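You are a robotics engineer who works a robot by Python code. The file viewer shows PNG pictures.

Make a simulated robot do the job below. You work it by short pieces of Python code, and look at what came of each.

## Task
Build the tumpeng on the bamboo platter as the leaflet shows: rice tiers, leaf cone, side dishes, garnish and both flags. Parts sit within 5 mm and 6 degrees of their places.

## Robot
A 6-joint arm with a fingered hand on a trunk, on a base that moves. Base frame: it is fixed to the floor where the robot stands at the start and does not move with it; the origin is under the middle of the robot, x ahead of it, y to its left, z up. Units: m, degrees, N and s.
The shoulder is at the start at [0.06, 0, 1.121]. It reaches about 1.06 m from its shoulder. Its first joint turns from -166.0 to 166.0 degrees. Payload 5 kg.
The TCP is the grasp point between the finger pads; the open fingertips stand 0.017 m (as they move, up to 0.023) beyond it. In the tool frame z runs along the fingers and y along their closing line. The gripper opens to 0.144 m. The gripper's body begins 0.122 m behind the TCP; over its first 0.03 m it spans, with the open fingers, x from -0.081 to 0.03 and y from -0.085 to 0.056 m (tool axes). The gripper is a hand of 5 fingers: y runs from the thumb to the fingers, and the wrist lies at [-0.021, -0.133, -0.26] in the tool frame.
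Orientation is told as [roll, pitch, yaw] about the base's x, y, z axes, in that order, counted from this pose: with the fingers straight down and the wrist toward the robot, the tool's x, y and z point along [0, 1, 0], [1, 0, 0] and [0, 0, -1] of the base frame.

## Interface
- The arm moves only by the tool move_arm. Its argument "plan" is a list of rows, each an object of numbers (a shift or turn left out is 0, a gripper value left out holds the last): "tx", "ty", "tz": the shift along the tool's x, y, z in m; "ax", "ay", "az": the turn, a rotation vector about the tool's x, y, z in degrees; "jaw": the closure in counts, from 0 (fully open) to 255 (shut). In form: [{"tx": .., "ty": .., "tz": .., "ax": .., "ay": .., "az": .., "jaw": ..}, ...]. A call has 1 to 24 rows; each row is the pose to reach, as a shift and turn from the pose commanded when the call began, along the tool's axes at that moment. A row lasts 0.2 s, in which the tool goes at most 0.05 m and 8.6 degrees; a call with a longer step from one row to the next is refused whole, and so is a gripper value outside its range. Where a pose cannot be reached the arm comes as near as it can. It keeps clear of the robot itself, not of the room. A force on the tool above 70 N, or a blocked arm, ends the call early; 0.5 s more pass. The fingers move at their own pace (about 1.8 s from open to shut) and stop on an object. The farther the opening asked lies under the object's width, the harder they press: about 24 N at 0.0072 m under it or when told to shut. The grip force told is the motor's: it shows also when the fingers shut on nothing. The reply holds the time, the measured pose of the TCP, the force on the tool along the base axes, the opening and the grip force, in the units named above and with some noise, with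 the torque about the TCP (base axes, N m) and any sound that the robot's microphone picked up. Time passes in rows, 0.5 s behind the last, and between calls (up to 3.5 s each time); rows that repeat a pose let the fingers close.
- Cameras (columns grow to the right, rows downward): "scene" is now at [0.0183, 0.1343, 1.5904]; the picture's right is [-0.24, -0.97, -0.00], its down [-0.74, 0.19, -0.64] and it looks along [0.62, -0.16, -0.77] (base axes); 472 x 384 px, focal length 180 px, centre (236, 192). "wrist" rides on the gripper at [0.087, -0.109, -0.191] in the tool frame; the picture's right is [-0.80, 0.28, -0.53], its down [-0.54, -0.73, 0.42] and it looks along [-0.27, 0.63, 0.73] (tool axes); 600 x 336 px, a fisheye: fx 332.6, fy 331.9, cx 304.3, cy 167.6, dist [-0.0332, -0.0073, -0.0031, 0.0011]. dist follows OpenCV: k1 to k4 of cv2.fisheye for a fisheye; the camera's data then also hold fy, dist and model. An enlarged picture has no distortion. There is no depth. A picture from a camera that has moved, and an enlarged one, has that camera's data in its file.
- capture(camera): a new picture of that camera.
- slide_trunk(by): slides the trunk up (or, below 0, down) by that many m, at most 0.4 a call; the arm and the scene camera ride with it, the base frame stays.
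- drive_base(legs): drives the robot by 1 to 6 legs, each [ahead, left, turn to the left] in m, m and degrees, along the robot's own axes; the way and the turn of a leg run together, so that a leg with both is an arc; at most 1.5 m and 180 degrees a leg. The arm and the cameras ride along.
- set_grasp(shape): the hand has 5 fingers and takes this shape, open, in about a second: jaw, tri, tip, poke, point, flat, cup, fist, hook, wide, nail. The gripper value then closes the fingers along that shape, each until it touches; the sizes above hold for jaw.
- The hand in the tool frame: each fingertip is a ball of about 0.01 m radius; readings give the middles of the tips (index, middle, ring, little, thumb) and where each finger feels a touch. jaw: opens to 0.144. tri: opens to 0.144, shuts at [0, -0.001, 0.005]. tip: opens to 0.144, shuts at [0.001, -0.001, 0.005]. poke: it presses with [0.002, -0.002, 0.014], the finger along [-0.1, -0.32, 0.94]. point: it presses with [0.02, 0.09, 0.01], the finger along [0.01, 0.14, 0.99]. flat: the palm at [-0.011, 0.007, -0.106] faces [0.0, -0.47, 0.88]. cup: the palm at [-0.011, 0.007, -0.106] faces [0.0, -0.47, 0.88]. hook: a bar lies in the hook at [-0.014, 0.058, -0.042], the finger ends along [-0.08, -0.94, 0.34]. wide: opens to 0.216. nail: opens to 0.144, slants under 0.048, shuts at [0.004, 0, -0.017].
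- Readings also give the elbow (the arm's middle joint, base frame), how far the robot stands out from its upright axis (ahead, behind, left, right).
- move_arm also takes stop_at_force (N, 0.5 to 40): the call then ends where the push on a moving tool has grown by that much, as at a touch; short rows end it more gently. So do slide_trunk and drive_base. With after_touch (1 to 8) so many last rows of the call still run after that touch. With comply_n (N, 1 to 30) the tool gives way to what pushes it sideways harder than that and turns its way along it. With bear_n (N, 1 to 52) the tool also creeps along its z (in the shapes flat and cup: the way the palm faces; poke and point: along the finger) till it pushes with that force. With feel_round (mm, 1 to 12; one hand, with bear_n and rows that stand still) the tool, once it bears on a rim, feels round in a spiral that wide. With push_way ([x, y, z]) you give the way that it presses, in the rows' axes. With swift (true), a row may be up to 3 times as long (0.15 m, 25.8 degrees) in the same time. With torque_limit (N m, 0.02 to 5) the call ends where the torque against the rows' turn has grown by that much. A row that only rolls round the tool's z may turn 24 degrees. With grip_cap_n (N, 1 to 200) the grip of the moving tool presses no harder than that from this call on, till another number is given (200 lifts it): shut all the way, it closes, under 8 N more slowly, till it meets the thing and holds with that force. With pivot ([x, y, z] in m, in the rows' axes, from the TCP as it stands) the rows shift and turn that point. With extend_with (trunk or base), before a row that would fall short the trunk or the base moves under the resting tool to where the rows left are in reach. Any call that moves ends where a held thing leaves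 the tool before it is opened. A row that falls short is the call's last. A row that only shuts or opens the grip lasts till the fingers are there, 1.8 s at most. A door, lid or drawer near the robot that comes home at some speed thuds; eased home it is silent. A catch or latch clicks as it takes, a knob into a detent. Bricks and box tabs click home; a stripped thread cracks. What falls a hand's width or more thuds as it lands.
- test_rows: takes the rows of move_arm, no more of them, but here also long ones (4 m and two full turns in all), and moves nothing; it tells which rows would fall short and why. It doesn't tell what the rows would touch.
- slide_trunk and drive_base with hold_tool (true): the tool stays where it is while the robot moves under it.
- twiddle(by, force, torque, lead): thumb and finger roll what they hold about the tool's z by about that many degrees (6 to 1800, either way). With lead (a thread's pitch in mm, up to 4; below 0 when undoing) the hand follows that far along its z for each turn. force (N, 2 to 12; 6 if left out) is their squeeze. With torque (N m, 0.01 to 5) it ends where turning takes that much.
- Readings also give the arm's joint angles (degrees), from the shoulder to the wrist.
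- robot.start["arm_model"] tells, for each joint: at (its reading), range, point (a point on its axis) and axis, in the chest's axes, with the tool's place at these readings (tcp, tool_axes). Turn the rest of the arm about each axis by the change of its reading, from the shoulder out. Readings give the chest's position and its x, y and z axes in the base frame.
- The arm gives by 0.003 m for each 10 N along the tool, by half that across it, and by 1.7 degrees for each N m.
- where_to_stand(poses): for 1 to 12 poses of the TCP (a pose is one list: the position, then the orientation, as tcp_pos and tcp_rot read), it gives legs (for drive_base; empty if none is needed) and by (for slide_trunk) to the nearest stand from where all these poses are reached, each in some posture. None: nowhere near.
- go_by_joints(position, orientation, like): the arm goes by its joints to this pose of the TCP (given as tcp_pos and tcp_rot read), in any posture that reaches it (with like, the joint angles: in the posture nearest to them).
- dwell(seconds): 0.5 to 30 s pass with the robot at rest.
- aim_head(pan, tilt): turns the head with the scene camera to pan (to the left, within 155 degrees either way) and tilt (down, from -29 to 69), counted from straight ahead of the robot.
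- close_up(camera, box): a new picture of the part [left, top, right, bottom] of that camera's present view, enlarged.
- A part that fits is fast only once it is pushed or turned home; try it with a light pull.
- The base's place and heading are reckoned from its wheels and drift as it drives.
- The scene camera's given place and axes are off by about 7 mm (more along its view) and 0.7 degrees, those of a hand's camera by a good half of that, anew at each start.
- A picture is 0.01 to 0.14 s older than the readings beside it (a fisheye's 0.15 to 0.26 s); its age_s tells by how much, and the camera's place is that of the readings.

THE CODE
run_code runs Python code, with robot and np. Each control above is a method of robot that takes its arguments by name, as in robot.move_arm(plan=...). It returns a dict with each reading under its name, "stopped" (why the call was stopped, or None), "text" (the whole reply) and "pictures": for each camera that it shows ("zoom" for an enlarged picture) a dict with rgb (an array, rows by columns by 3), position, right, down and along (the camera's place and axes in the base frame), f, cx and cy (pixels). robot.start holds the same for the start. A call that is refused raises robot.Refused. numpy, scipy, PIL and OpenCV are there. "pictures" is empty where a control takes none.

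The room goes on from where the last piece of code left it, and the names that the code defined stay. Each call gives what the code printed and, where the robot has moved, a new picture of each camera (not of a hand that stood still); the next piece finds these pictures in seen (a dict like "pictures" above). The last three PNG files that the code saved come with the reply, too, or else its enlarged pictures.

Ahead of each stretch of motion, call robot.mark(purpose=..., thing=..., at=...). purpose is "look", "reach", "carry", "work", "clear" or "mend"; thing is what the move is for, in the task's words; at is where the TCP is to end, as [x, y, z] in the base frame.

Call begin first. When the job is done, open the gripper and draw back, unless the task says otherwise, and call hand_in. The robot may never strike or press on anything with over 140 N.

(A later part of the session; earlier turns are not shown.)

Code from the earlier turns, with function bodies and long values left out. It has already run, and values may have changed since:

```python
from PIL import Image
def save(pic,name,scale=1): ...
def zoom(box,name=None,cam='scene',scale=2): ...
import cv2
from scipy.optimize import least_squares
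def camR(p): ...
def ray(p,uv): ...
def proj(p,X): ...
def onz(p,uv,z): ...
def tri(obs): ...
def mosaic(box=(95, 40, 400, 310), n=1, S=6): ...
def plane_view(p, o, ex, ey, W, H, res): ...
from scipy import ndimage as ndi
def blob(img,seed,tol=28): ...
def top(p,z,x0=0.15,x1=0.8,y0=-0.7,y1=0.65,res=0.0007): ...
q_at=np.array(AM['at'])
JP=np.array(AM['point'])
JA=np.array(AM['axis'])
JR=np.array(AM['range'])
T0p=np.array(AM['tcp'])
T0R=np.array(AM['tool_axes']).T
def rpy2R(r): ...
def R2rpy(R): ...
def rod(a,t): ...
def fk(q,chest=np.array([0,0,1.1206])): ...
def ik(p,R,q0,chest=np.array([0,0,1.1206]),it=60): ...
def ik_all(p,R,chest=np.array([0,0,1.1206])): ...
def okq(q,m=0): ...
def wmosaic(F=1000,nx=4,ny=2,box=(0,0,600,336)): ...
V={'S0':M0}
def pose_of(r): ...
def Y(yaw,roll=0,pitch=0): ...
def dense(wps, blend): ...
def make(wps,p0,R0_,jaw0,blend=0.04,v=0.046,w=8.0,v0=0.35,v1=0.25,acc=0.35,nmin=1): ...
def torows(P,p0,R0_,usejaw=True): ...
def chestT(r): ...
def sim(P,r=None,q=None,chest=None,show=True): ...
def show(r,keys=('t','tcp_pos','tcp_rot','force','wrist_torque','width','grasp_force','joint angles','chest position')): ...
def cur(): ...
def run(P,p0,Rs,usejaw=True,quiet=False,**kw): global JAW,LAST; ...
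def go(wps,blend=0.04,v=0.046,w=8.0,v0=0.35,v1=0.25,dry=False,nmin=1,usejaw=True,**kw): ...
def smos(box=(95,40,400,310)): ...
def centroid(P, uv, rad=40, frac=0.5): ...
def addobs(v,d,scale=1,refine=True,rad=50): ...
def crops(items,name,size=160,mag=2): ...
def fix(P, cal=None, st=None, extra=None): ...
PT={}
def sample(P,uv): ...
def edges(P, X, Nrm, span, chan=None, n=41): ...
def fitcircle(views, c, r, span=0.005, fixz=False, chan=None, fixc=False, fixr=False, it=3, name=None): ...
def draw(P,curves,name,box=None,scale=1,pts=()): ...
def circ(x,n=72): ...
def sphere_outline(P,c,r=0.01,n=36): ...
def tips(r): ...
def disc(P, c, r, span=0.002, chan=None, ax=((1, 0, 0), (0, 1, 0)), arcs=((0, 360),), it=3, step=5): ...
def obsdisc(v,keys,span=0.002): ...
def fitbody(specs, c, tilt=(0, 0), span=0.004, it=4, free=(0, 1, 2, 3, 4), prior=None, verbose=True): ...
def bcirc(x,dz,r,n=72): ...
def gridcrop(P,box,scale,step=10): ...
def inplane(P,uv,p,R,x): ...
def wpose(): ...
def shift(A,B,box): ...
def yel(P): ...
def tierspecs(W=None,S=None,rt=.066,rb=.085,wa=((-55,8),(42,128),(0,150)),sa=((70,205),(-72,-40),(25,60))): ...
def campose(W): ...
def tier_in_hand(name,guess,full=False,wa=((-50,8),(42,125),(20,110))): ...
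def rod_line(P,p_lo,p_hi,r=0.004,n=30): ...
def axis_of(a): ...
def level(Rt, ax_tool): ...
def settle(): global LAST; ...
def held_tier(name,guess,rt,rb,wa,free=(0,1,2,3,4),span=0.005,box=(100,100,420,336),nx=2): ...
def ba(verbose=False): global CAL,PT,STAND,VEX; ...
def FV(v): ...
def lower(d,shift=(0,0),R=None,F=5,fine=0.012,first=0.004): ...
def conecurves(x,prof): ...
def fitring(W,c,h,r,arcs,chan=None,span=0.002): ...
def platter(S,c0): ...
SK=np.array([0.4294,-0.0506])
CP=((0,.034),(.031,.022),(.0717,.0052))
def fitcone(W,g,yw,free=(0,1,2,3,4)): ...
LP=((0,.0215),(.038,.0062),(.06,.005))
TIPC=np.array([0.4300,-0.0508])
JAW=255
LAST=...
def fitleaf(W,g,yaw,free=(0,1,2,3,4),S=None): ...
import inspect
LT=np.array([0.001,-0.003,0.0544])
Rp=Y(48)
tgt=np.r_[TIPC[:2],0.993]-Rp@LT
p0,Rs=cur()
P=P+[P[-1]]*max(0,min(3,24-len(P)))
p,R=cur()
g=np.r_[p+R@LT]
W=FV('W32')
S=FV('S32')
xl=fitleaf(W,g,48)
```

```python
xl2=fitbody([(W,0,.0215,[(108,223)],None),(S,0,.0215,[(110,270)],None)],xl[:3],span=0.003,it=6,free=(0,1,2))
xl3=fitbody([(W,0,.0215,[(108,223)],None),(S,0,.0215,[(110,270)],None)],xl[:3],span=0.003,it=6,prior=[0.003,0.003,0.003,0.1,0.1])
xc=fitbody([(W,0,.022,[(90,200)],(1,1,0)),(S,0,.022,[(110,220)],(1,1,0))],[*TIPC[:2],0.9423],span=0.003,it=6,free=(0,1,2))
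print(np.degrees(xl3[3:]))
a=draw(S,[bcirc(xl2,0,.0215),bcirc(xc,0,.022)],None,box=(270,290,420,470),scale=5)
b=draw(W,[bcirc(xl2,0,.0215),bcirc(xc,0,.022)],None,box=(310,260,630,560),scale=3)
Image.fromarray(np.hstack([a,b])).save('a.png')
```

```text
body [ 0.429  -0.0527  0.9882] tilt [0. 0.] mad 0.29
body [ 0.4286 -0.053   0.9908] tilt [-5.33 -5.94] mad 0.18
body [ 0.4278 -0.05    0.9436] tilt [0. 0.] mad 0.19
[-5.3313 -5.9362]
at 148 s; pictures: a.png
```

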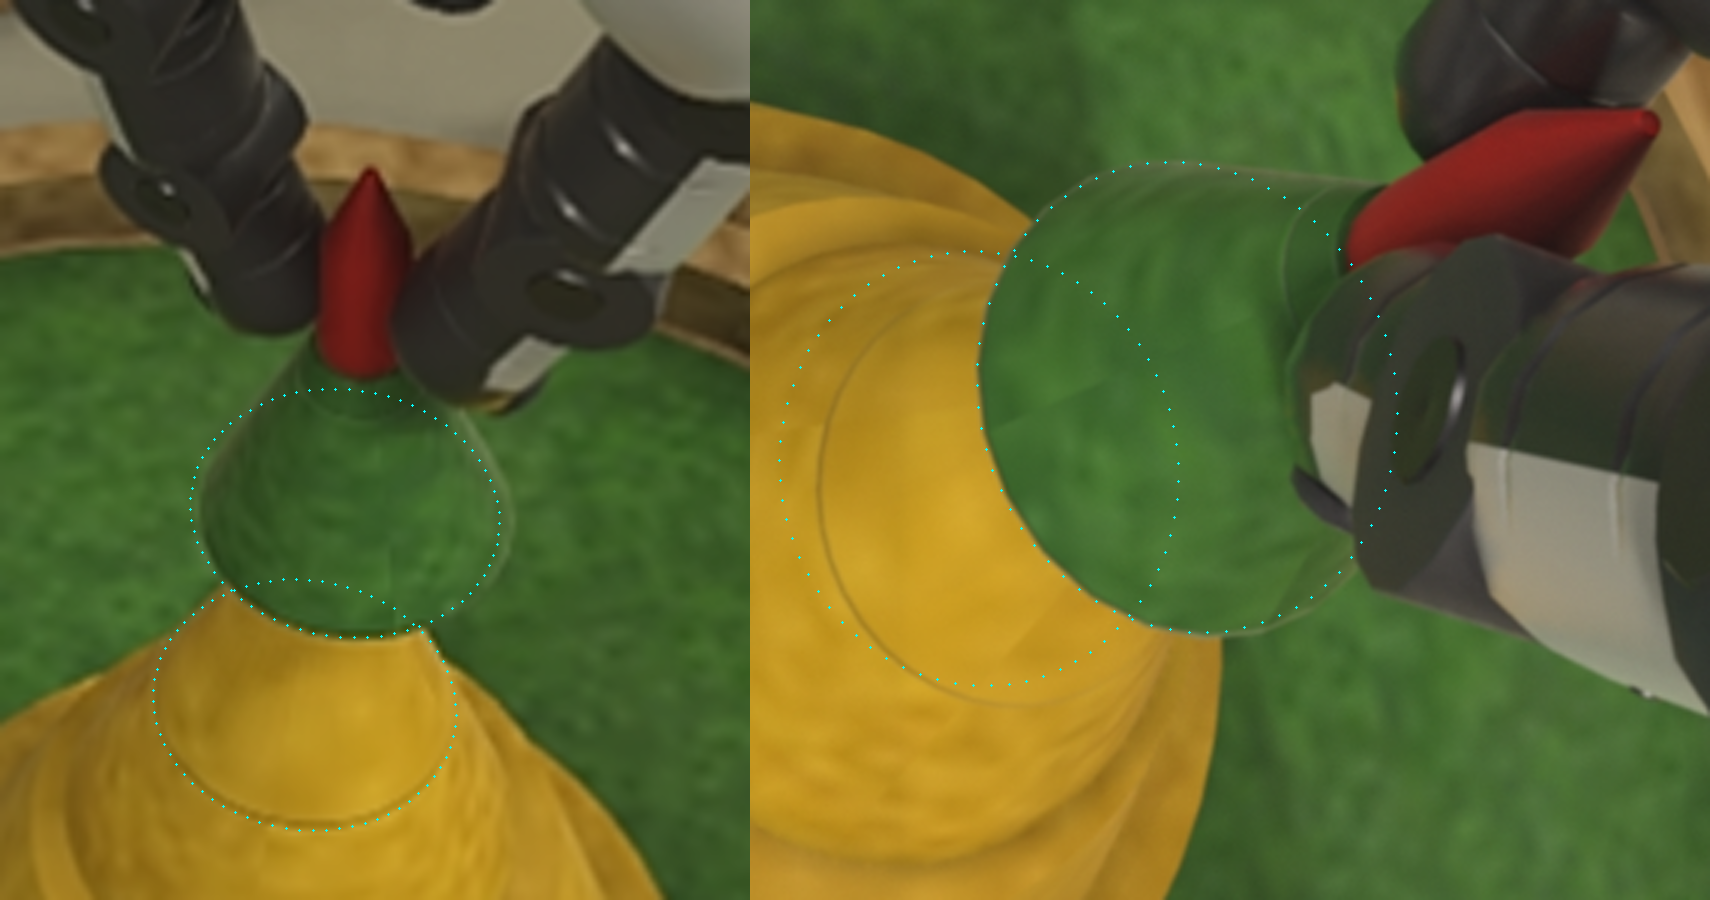

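```python
def fitpts(spec,c,free=(0,1,2),r=None):
    x=np.array(c,float)
    def res(y):
        xx=x.copy(); xx[list(free)]=y
        return np.concatenate([np.linalg.norm(onz(P_,uv,xx[2])[:,:2]-xx[:2],axis=1)-r for P_,uv in spec])
    s=least_squares(res,x[list(free)],x_scale=1e-3); x[list(free)]=s.x; return x,(s.fun*1e3).round(1)
uw=np.array([(820,490),(838,395),(880,335),(832,570),(865,630),(940,690),(1030,706),(1100,690)],float); uw=(uw-[750,0])/3+[310,260]
us=np.array([(156,700),(180,765),(240,810),(320,826),(400,805),(445,750)],float)/5+[270,290]
print(fitpts([(W,uw),(S,us)],[*TIPC[:2],0.9423],r=0.0212))
for P_,u in((W,uw),(S,us)): print(fitpts([(P_,u)],[*TIPC[:2],0.9423],free=(0,1),r=0.0212))
ul=np.array([(202,515),(225,580),(290,625),(360,638),(430,628),(490,585),(514,520)],float)/5+[270,290]
print(fitpts([(S,ul)],[0.428,-0.053,0.9905],free=(0,1),r=0.0215))
print(fitbody([(W,0,.0215,[(60,260)],None)],[0.428,-0.053,0.9905],span=0.002,it=6,free=(0,1)))
```

```text
(array([ 0.4345, -0.053 ,  0.9322]), array([-0.3,  0.4,  0.8, -0.2, -0.2, -0.1,  0.4,  1.3,  0.7,  0.4, -0.1, -0.2,  0.4,  0.4]))
(array([ 0.4306, -0.0536,  0.9423]), array([-0.2,  0.2,  0.4, -0. , -0. , -0.1, -0. ,  0.5]))
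(array([ 0.4284, -0.0501,  0.9423]), array([ 0.3,  0.2, -0.2, -0.2,  0.3,  0.2]))
(array([ 0.4268, -0.0533,  0.9905]), array([-0.1,  0.5,  0.1, -0.3, -0.1, -0. ,  0.4]))
body [ 0.4281 -0.0527  0.9905] tilt [0. 0.] mad 0.09
[ 0.4281 -0.0527  0.9905  0.      0.    ]
at 148 s; pictures: none, as the robot has not moved
```

```python
r=lower(0.050,(0.002,0.0015),F=2,fine=0.02)
print(r['text'])
```

```text
rows 12 min [  29.  -12.    0.  132.   24.   62. -123.] max [  29.   -8.    0.  136.   30.   70. -118.] step [0. 1. 0. 0. 1. 1. 1.] end [  29.   -8.    0.  136.   30.   62. -123.] OK
stopped: stopped in row 12: the force on the tool changed by as much as was asked; the commanded pose now lies on the row's line, as far along as the tool got | t=150.8 tcp_pos=[0.4319, -0.0476, 1.0037] tcp_rot=[-0.1, 0.2, 48.2] force=[0.3, -0.6, 0.6] wrist_torque=[-0.02, -0.02, 0.0] width=0.0065 grasp_force=8.3 joint angles=[28.3, -8.5, 0.0, 134.9, 29.0, 63.1, -121.8] chest position=[0.0014, -0.0001, 1.1205]
  > touch: [[0.0013, 0.0034, 0.006], -, -, -, [0.0008, -0.0081, 0.0045]]
t: 150.8
tcp_pos: [0.4319, -0.0476, 1.0037]
tcp_rot: [-0.1, 0.2, 48.2]
force: [0.3, -0.6, 0.6]
wrist_torque: [-0.02, -0.02, 0.0]
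width: 0.0065
grasp_force: 8.3
shape: tip
fingertips: [[0.003, 0.01, 0.0059], [-0.0125, -0.0032, -0.0829], [-0.0363, -0.0062, -0.0934], [-0.0521, -0.0071, -0.1001], [0.0005, -0.0183, 0.0043]]
touch: [[0.0013, 0.0034, 0.006], -, -, -, [0.0008, -0.0081, 0.0045]]
joint angles: [28.3, -8.5, 0.0, 134.9, 29.0, 63.1, -121.8]
elbow: [0.0507, 0.0041, 1.4746]
joints allow a turn about the tool's z of: [30.0, -60.0]
trunk travel left (down, up): [-0.53, 0.06]
robot x, y, heading: [-0.0009, 0.0021, 0.2]
stands out: [0.52, 0.319, 0.319, 0.319]
chest position: [0.0014, -0.0001, 1.1205]
chest axes: [[1.0, 0.0, -0.0003], [0.0, 1.0, -0.0001], [0.0003, 0.0001, 1.0]]
head pan, tilt: [-14.1, 50.2]
stopped in row 12: the force on the tool changed by as much as was asked; the commanded pose now lies on the row's line, as far along as the tool got
at 151 s; pictures: scene, wrist
```

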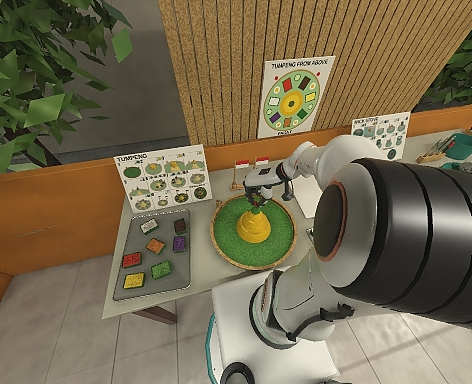

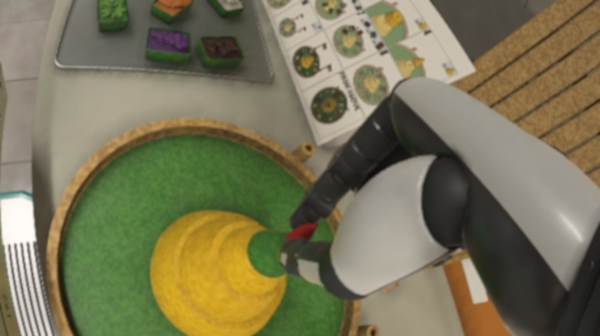

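```python
V['W33']=wmosaic(nx=3,ny=2,box=(150,0,450,336)); V['S33']=smos((200,140,310,275))
p,R=cur(); g=np.r_[p+R@LT]; W=FV('W33'); S=FV('S33')
xl=fitleaf(W,g,48)
a=draw(S,[],None,box=(250,330,430,530),scale=4.5)
u=proj(W,g)[0]; b=draw(W,[],None,box=(u[0]-150,u[1]-150,u[0]+170,u[1]+150),scale=3)
h=min(a.shape[0],b.shape[0]); Image.fromarray(np.hstack([a[:h],b[:h]])).save('a.png')
```

```text
body [ 0.4312 -0.0517  0.9488] tilt [-2.43 -0.23] mad 0.08
at 151 s; pictures: a.png
```

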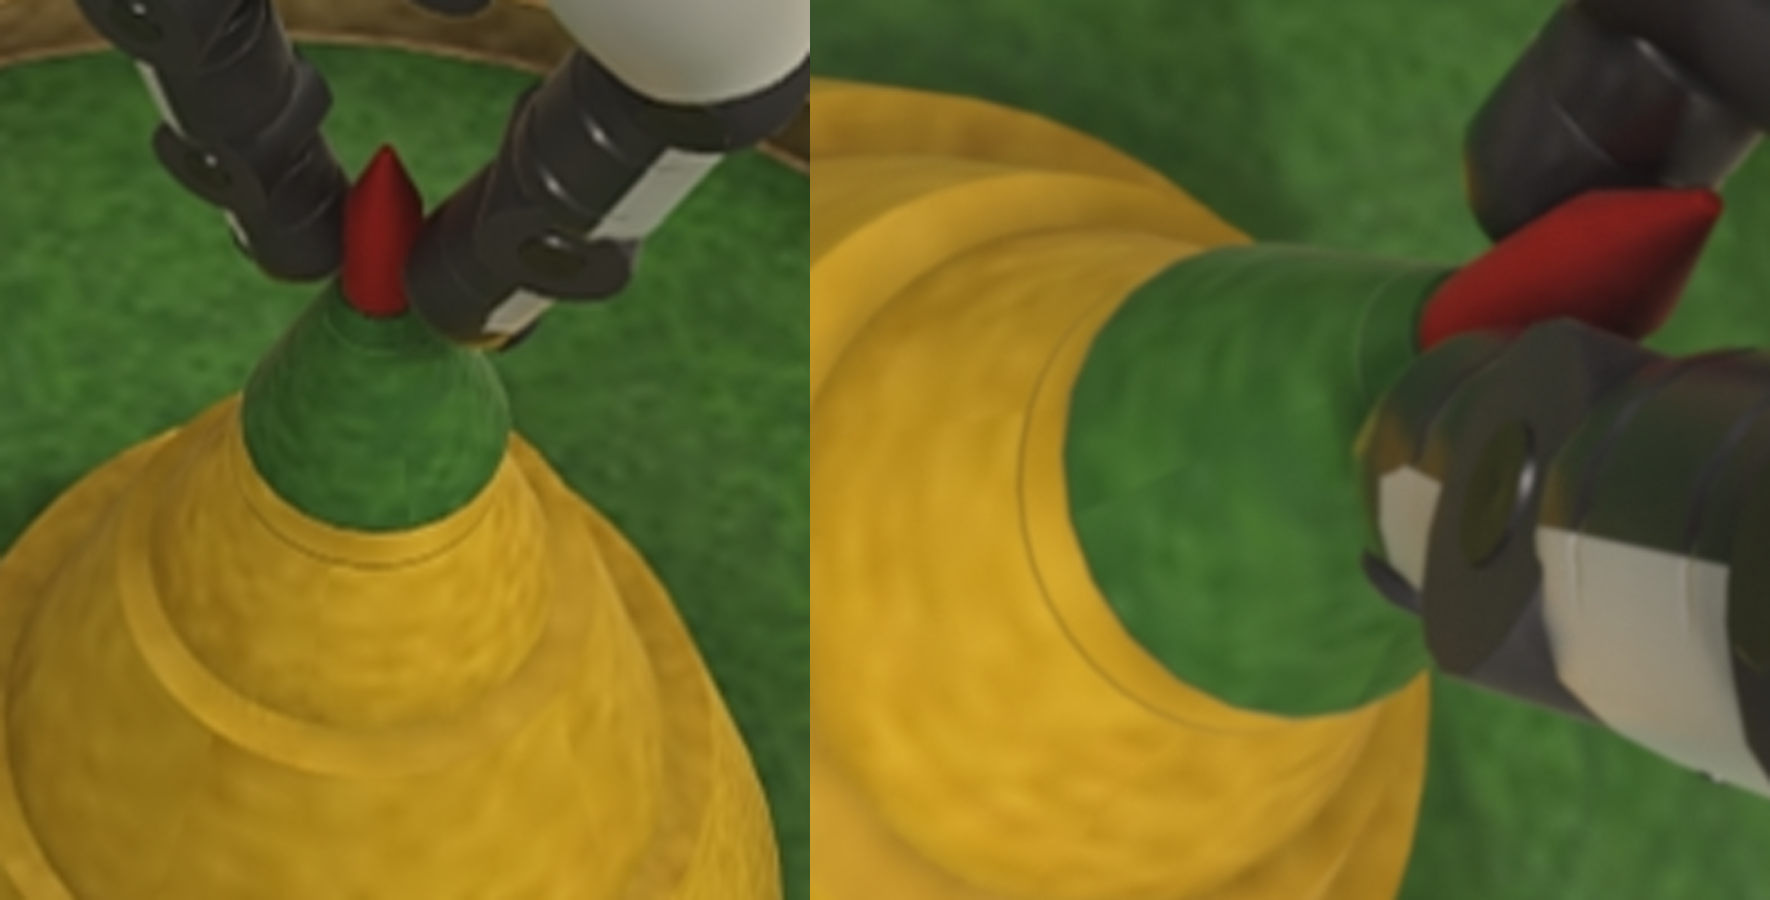

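```python
V['S34']=smos((105,195,200,305)); V['W34']=wmosaic(nx=4,ny=1,box=(40,0,300,100))
S=FV('S34'); print(S['rgb'].shape)
Image.fromarray(cv2.resize(S['rgb'],None,fx=2,fy=2,interpolation=cv2.INTER_CUBIC)).save('a.png')
ims=[top(FV(k),0.826,0.24,0.60,0.22,0.58,0.0005) for k in('S34','W17','W20','W23')]
ims=[i['rgb'] if isinstance(i,dict) else i for i in ims]
Image.fromarray(np.vstack([np.hstack(ims[:2]),np.hstack(ims[2:])])).save('b.png')
Image.fromarray(V['W34']['rgb']).save('c.png')
```

```text
(660, 570, 3)
at 151 s; pictures: a.png, b.png, c.png
```

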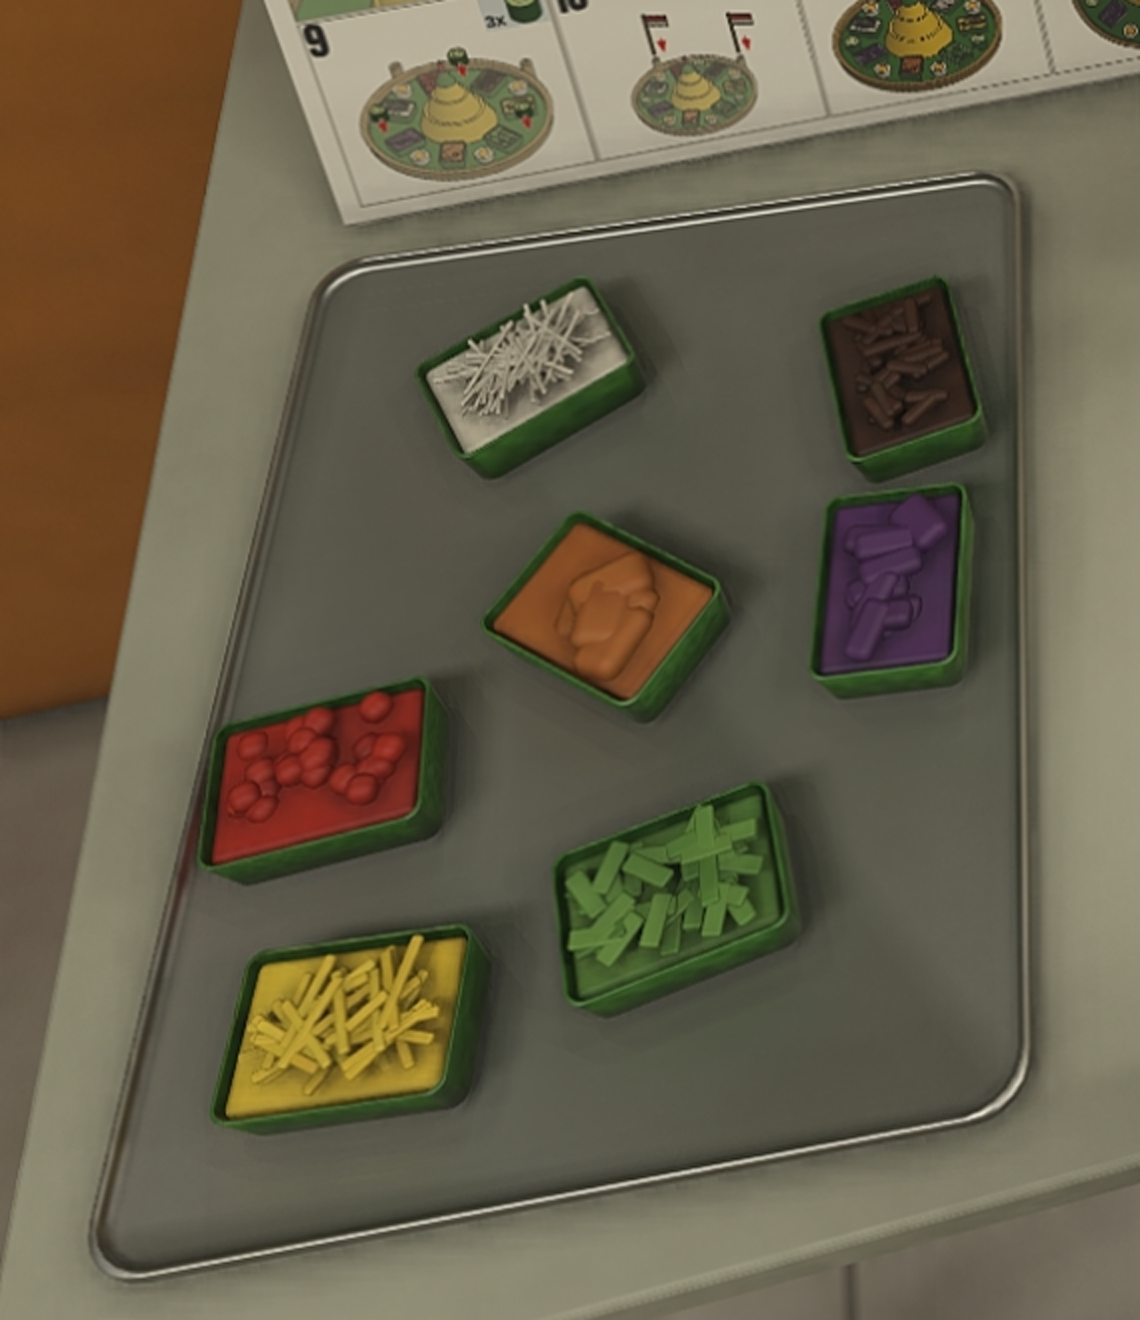

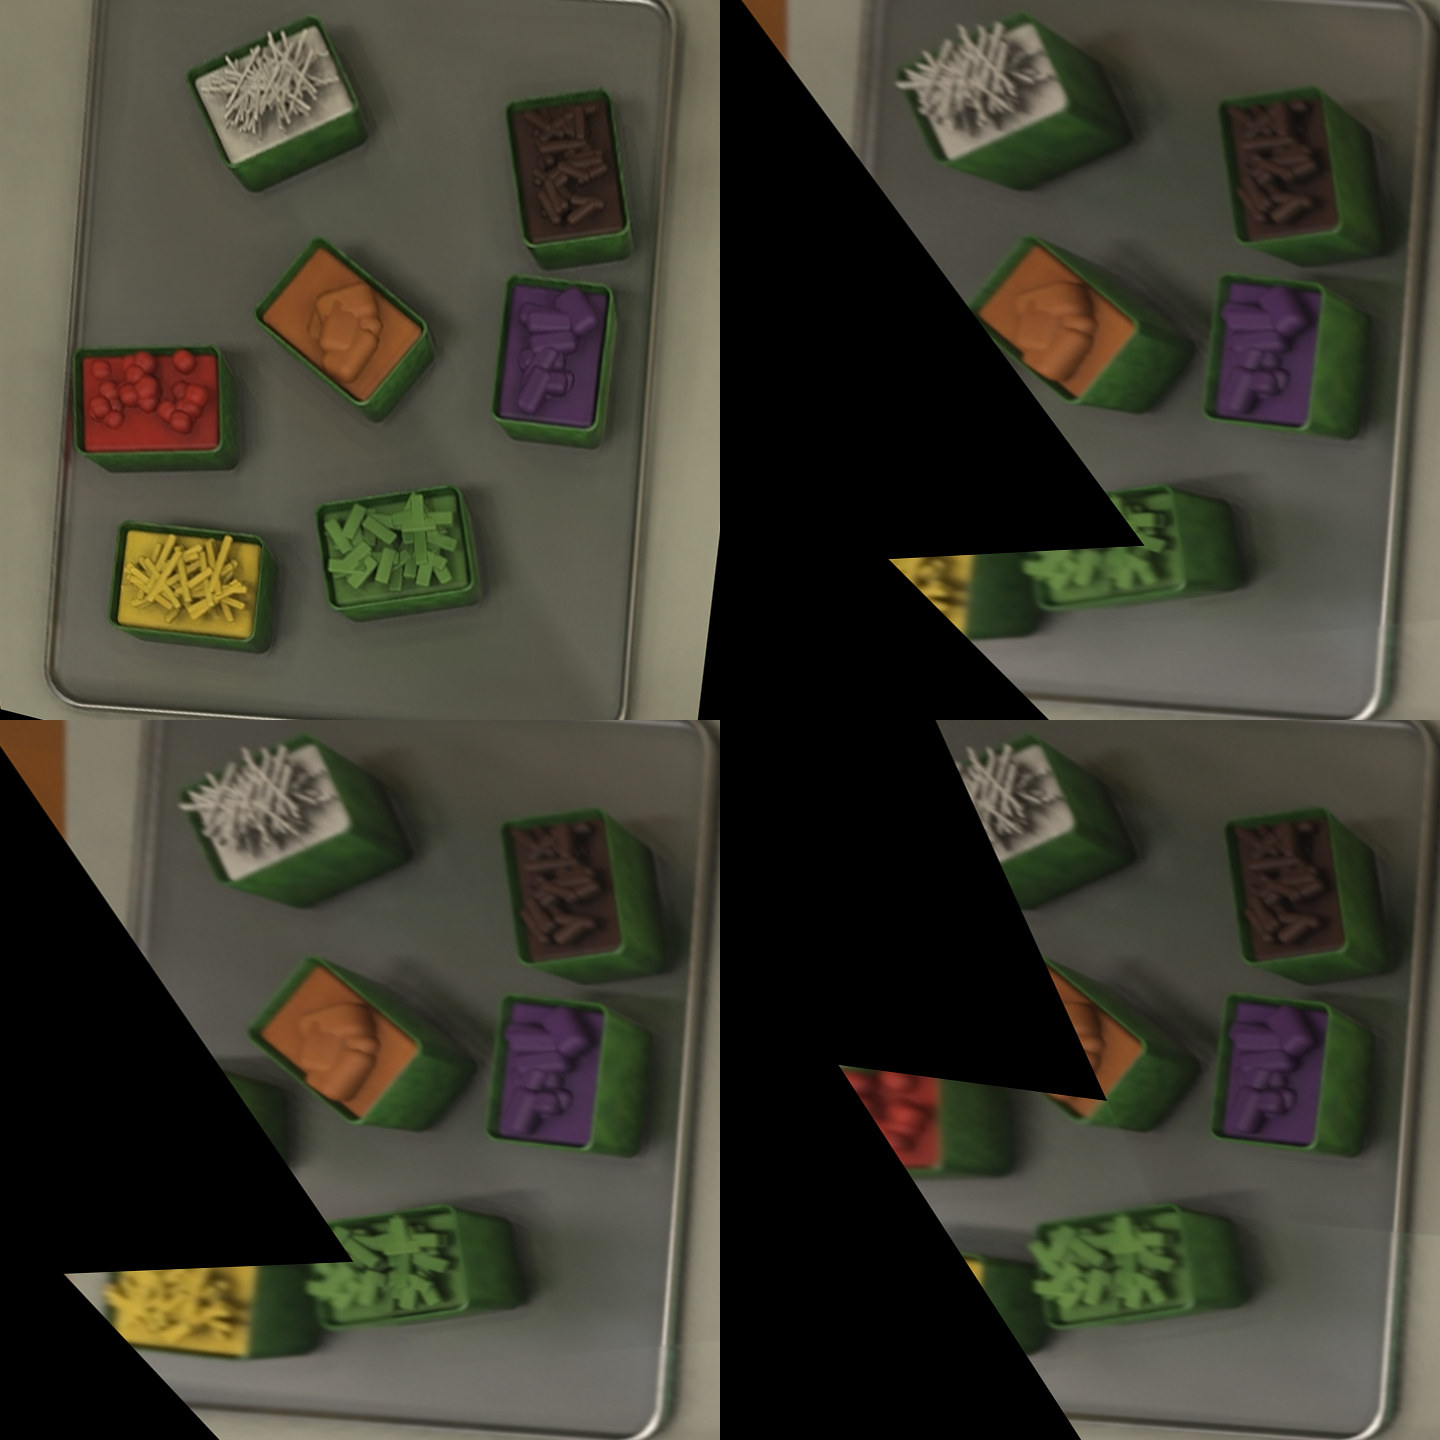

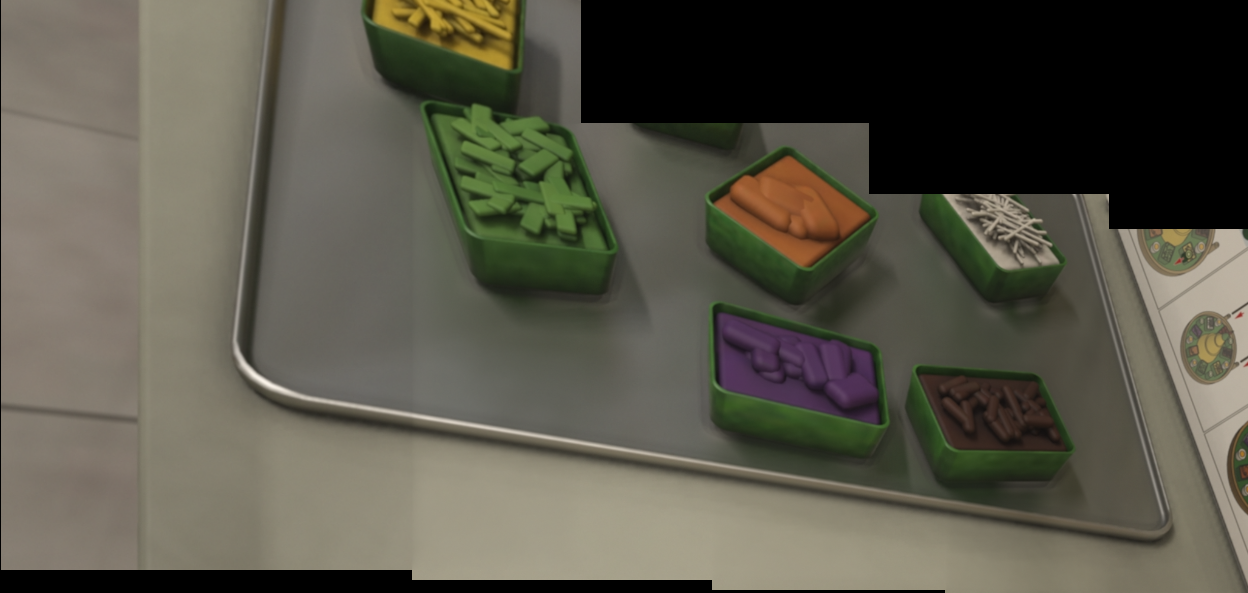

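```python
DISH={'white':(0.5535,0.443,25),'brown':(0.517,0.2965,99),'purple':(0.4245,0.3035,83),'orange':(0.4395,0.409,138),'red':(0.400,0.506,0),'green':(0.327,0.3825,7),'yellow':(0.3095,0.486,-6)}
# yaw = direction of the short axis (closing line)
def rect(x,Lh,Wh,z,n=12,m=0.006):
    a=np.radians(x[2]); s=np.array([np.cos(a),np.sin(a),0]); l=np.array([-np.sin(a),np.cos(a),0]); c=np.array([x[0],x[1],z]); X=[];N=[];side=[]
    for k,(nn,tt,hn,ht) in enumerate(((s,l,Wh,Lh),(-s,l,Wh,Lh),(l,s,Lh,Wh),(-l,s,Lh,Wh))):
        for t in np.linspace(-ht+m,ht-m,n): X.append(c+nn*hn+tt*t);N.append(nn);side.append(k)
    return np.array(X),np.array(N),np.array(side)
def green(c): return (c[...,1]-0.5*c[...,0]-0.5*c[...,2])/(c.sum(-1)+30)*300
def dishedges(P,x,G,span):
    # outline of the dish against what lies behind: top edge on far sides, bottom edge on near sides
    L,Wd,zt,Lb,Wb,zb=G; out=[]
    for lev,(Lh,Wh,z) in enumerate(((L/2,Wd/2,zt),(Lb/2,Wb/2,zb))):
        X,N,sd=rect(x,Lh,Wh,z); d=P['position']-X; f=(d*N).sum(1)/d[:,2]
        ok=(f<0.02) if lev==0 else (f>0.15)
        t=np.linspace(-span,span,41); XX=X[:,None]+N[:,None]*t[None,:,None]; uv=proj(P,XX.reshape(-1,3)).reshape(len(X),41,2)
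        h,w_=P['rgb'].shape[:2]; ok&=(uv.min((1,2))>2)&(uv[...,0].max(1)<w_-2)&(uv[...,1].max(1)<h-2)
        c=sample(P,uv); ok&=c.sum(-1).min(1)>8
        gr=c[...,1]-0.5*c[...,0]-0.5*c[...,2]+0.7*(c[...,1].mean(1,keepdims=True)-c[...,2])
        g=ndi.gaussian_filter1d(-np.gradient(gr,axis=1),1.0,axis=1); i=np.clip(g.argmax(1),1,39); a=np.arange(len(X))
        ok&=green(c[:,-3:]).mean(1)<18
        for k in np.where(ok)[0]: out.append((lev,sd[k],ray(P,uv[k,i[k]][None])[0]))
    return out
def dishres(P,E,x,G):
    L,Wd,zt,Lb,Wb,zb=G; a=np.radians(x[2]); s=np.array([np.cos(a),np.sin(a)]); l=np.array([-s[1],s[0]])
    if not E: return np.zeros(0)
    lev=np.array([e[0] for e in E]); sd=np.array([e[1] for e in E]); d=np.array([e[2] for e in E]); z=np.where(lev==0,zt,zb)
    X=(P['position']+d*((z-P['position'][2])/d[:,2])[:,None])[:,:2]-x[:2]; N=np.array([s,-s,l,-l])[sd]
    h=np.where(sd<2,np.where(lev==0,Wd,Wb),np.where(lev==0,L,Lb))/2
    return ((X*N).sum(1)-h)*np.sqrt(1/(1+((d[:,:2]*N).sum(1)/d[:,2])**2))
G=np.array([0.074,0.053,0.8285,0.074,0.053,0.805]); names=list(DISH); vs=['S34','W17','W20','W23','W34']; Ps={v:FV(v) for v in vs}
XD=np.array([DISH[k] for k in names],float)
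for it,span in enumerate((0.005,0.004,0.003,0.002)):
    E={(v,i):dishedges(Ps[v],XD[i],G,span) for v in vs for i in range(7)}
    def res(y):
        X=y[:21].reshape(7,3); g=np.array([y[21],y[22],y[23],y[21],y[22],y[24]]); off=y[25:].reshape(-1,2)
        return np.concatenate([dishres(Ps[v],E[v,i],X[i]+[*off[j],0],g) for j,v in enumerate(vs) for i in range(7)]+[off.ravel()*1.5])
    s=least_squares(res,np.r_[XD.ravel(),G[[0,1,2,5]],np.zeros(2*len(vs))],loss='cauchy',f_scale=0.0004,x_scale=np.r_[[1e-3,1e-3,1]*7,[1e-3]*(4+2*len(vs))])
    XD=s.x[:21].reshape(7,3); G=s.x[[21,22,23,21,22,24]]
print(G,np.median(np.abs(s.fun))*1e3,s.x[25:].round(4))
for k,x in zip(names,XD): print(k,x); DISH[k]=x
def dcurves(x,G): return [rect(x,G[0]/2,G[1]/2,G[2],14,0.003)[0],rect(x,G[3]/2,G[4]/2,G[5],14,0.003)[0]]
cv=sum([dcurves(x,G) for x in XD],[])
draw(Ps['S34'],cv,'a.png',box=(0,100,570,620),scale=2.5); draw(Ps['W34'],cv,'b.png',box=(300,0,1150,520),scale=1.8)
```

```text
[0.0707 0.0507 0.8296 0.0707 0.0507 0.8044] 0.23770969218828178 [-0.0013 -0.     -0.      0.0001 -0.0002 -0.0011  0.0001 -0.0019  0.0002  0.0009]
white [ 0.5536  0.4448 24.1351]
brown [ 0.516   0.2976 98.0255]
purple [ 0.4247  0.3051 83.4838]
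orange [  0.4387   0.4105 140.0322]
red [0.4008 0.506  1.7981]
green [0.3273 0.3837 8.6089]
yellow [ 0.3101  0.4868 -7.0723]
at 151 s; pictures: a.png, b.png
```

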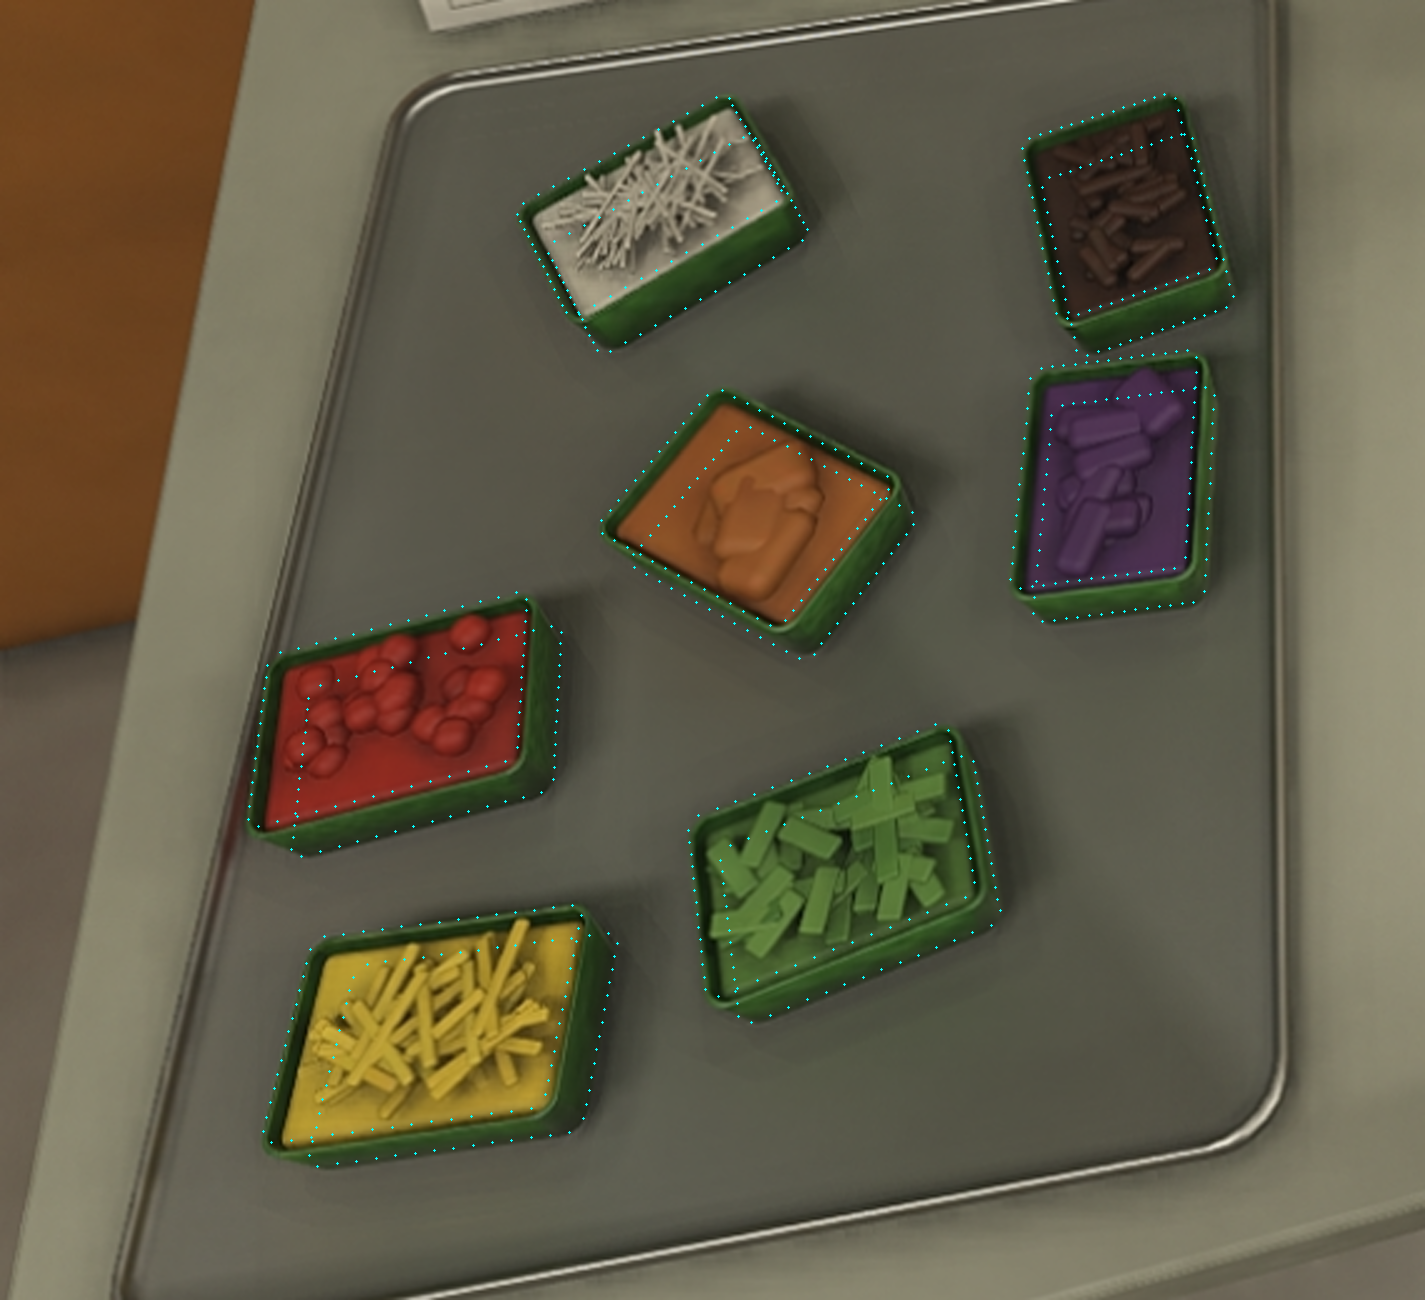

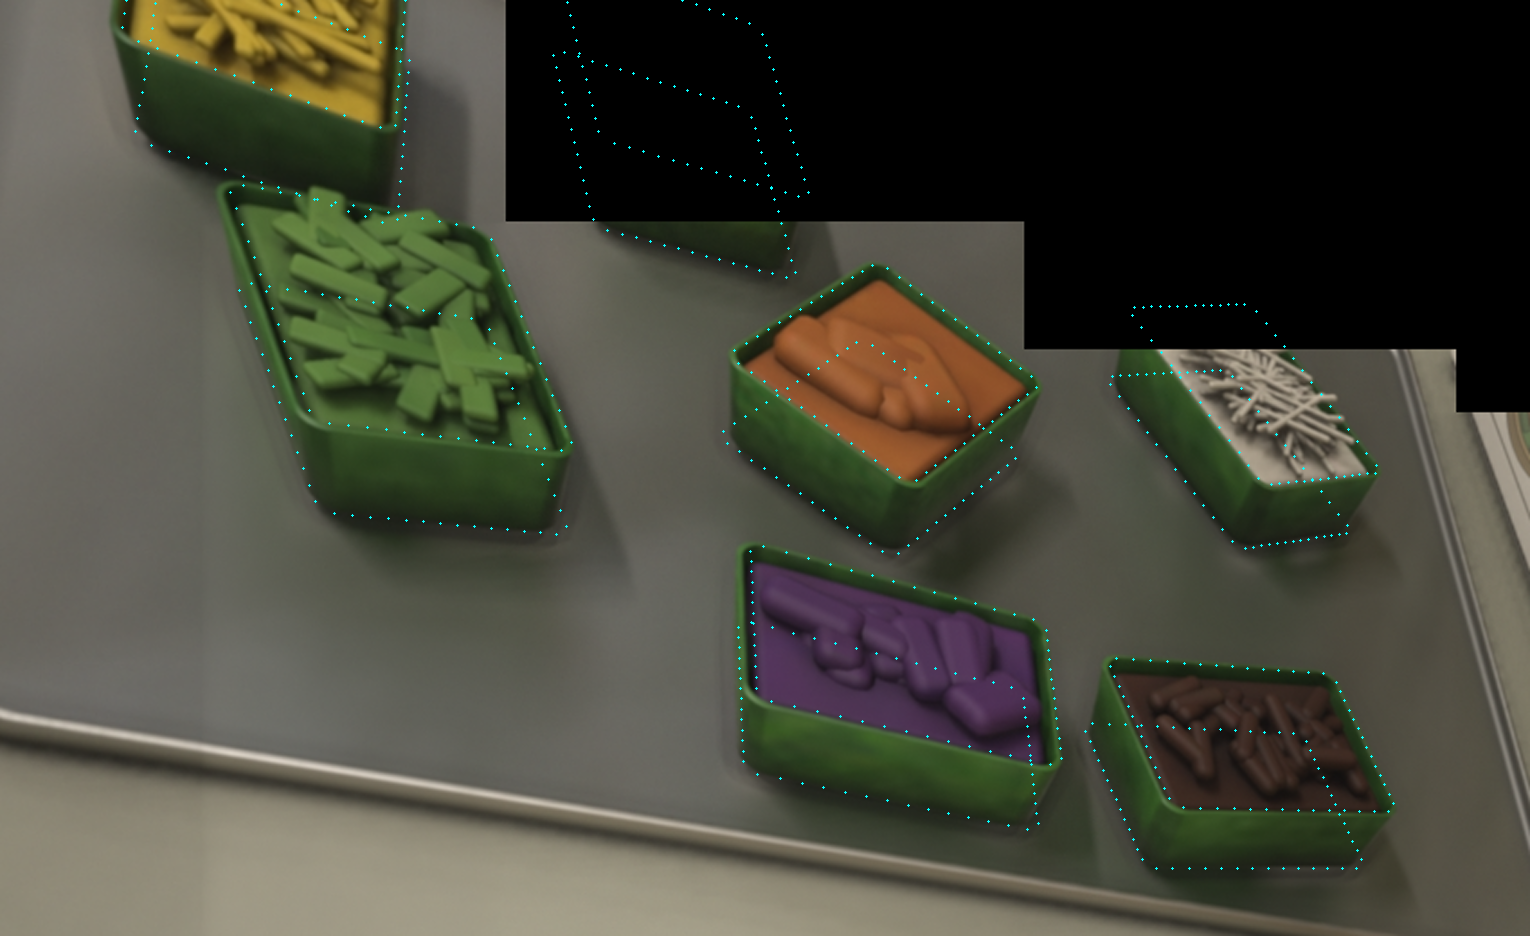

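```python
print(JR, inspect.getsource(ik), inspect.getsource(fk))
print(LAST['text'])
```

```text
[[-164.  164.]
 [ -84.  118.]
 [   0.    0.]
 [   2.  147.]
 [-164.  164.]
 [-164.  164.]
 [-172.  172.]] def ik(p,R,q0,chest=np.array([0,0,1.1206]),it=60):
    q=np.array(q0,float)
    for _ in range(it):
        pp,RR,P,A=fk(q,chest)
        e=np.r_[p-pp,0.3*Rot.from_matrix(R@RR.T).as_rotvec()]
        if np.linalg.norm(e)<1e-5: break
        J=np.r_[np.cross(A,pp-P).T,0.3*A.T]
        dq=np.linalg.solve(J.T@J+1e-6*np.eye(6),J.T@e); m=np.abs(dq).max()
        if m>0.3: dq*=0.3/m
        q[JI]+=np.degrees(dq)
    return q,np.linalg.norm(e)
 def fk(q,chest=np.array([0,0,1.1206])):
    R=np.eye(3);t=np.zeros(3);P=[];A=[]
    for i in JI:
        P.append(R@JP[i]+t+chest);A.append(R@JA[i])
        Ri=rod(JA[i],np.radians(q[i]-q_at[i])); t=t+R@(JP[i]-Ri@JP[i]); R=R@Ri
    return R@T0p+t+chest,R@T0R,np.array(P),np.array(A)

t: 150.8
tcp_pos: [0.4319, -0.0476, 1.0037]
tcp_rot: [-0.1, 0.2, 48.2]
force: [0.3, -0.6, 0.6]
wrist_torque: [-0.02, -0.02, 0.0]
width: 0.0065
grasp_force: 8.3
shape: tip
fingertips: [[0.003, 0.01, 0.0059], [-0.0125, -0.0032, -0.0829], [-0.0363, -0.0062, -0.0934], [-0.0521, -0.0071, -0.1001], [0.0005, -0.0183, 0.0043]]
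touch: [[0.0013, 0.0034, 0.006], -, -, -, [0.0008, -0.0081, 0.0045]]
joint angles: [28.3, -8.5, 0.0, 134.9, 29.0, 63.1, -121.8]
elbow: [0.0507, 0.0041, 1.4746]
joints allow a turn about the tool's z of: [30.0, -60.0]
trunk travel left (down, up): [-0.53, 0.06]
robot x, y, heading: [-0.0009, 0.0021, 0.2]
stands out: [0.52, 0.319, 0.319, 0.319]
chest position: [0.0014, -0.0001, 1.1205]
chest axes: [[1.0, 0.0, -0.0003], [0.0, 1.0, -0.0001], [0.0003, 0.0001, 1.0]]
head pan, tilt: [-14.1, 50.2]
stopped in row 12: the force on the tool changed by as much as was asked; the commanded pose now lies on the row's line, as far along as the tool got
at 151 s; pictures: none, as the robot has not moved
```

```python
print(np.array(JP).round(4),np.array(JA).round(3),q_at,T0p,T0R.round(3))
_,_,Pj,Aj=fk(np.zeros(7)); print(Pj.round(4),Aj.round(4)); print(fk(np.zeros(7))[:2])
S=FV('S0'); print({k:PT[k].round(4) for k in PT if k[0]=='p'})
im=plane_view(S,[0.926,0.02,1.42],[0,-1,0],[0,0,-1],1200,1200,0.0005); im=im['rgb'] if isinstance(im,dict) else im
Image.fromarray(im).save('a.png')
```

```text
[[ 0.0608  0.0009 -0.1714]
 [ 0.0609  0.001   0.0002]
 [ 0.0506 -0.0244  0.1027]
 [ 0.0122 -0.1189  0.3317]
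 [-0.0391 -0.2448  0.3149]
 [-0.1356 -0.4814  0.203 ]
 [-0.0935 -0.4815  0.1471]] [[-0.001 -0.001 -1.   ]
 [ 0.926 -0.377 -0.   ]
 [ 0.     0.     0.   ]
 [ 0.926 -0.377 -0.   ]
 [-0.346 -0.848 -0.401]
 [ 0.621 -0.768 -0.158]
 [ 0.601 -0.001 -0.799]] [ 112.17   15.07    0.     98.64    3.09  100.52 -152.44] [-0.0025 -0.4604 -0.0573] [[ 0.     1.    -0.001]
 [ 1.    -0.    -0.001]
 [-0.001 -0.001 -1.   ]]
[[0.0608 0.0009 0.9492]
 [0.061  0.001  1.1208]
 [0.1005 0.0014 1.4745]
 [0.0614 0.0015 1.6058]
 [0.0617 0.0017 1.8847]
 [0.0617 0.0018 1.9547]] [[-0.0008 -0.0009 -1.    ]
 [-0.0001  1.     -0.0009]
 [-0.0001  1.     -0.0009]
 [ 0.0008  0.0009  1.    ]
 [ 0.0003  0.8664  0.4994]
 [ 0.0007  0.0009  1.    ]]
(array([0.112 , 0.0233, 2.1727]), array([[-0.0002, -0.7983,  0.6023],
       [ 1.    ,  0.0004,  0.0008],
       [-0.0009,  0.6023,  0.7983]]))
{'pL': array([ 0.9278, -0.2945,  1.2917]), 'pR': array([ 0.9276, -0.5212,  1.2919]), 'pc': array([ 0.9278, -0.408 ,  1.1566]), 'pcu': array([ 0.9279, -0.2818,  1.1279]), 'pe': array([ 0.9279, -0.3068,  1.2373]), 'pe2': array([ 0.9277, -0.3516,  1.0404]), 'pe3': array([ 0.9276, -0.4636,  1.0403])}
at 151 s; pictures: a.png
```

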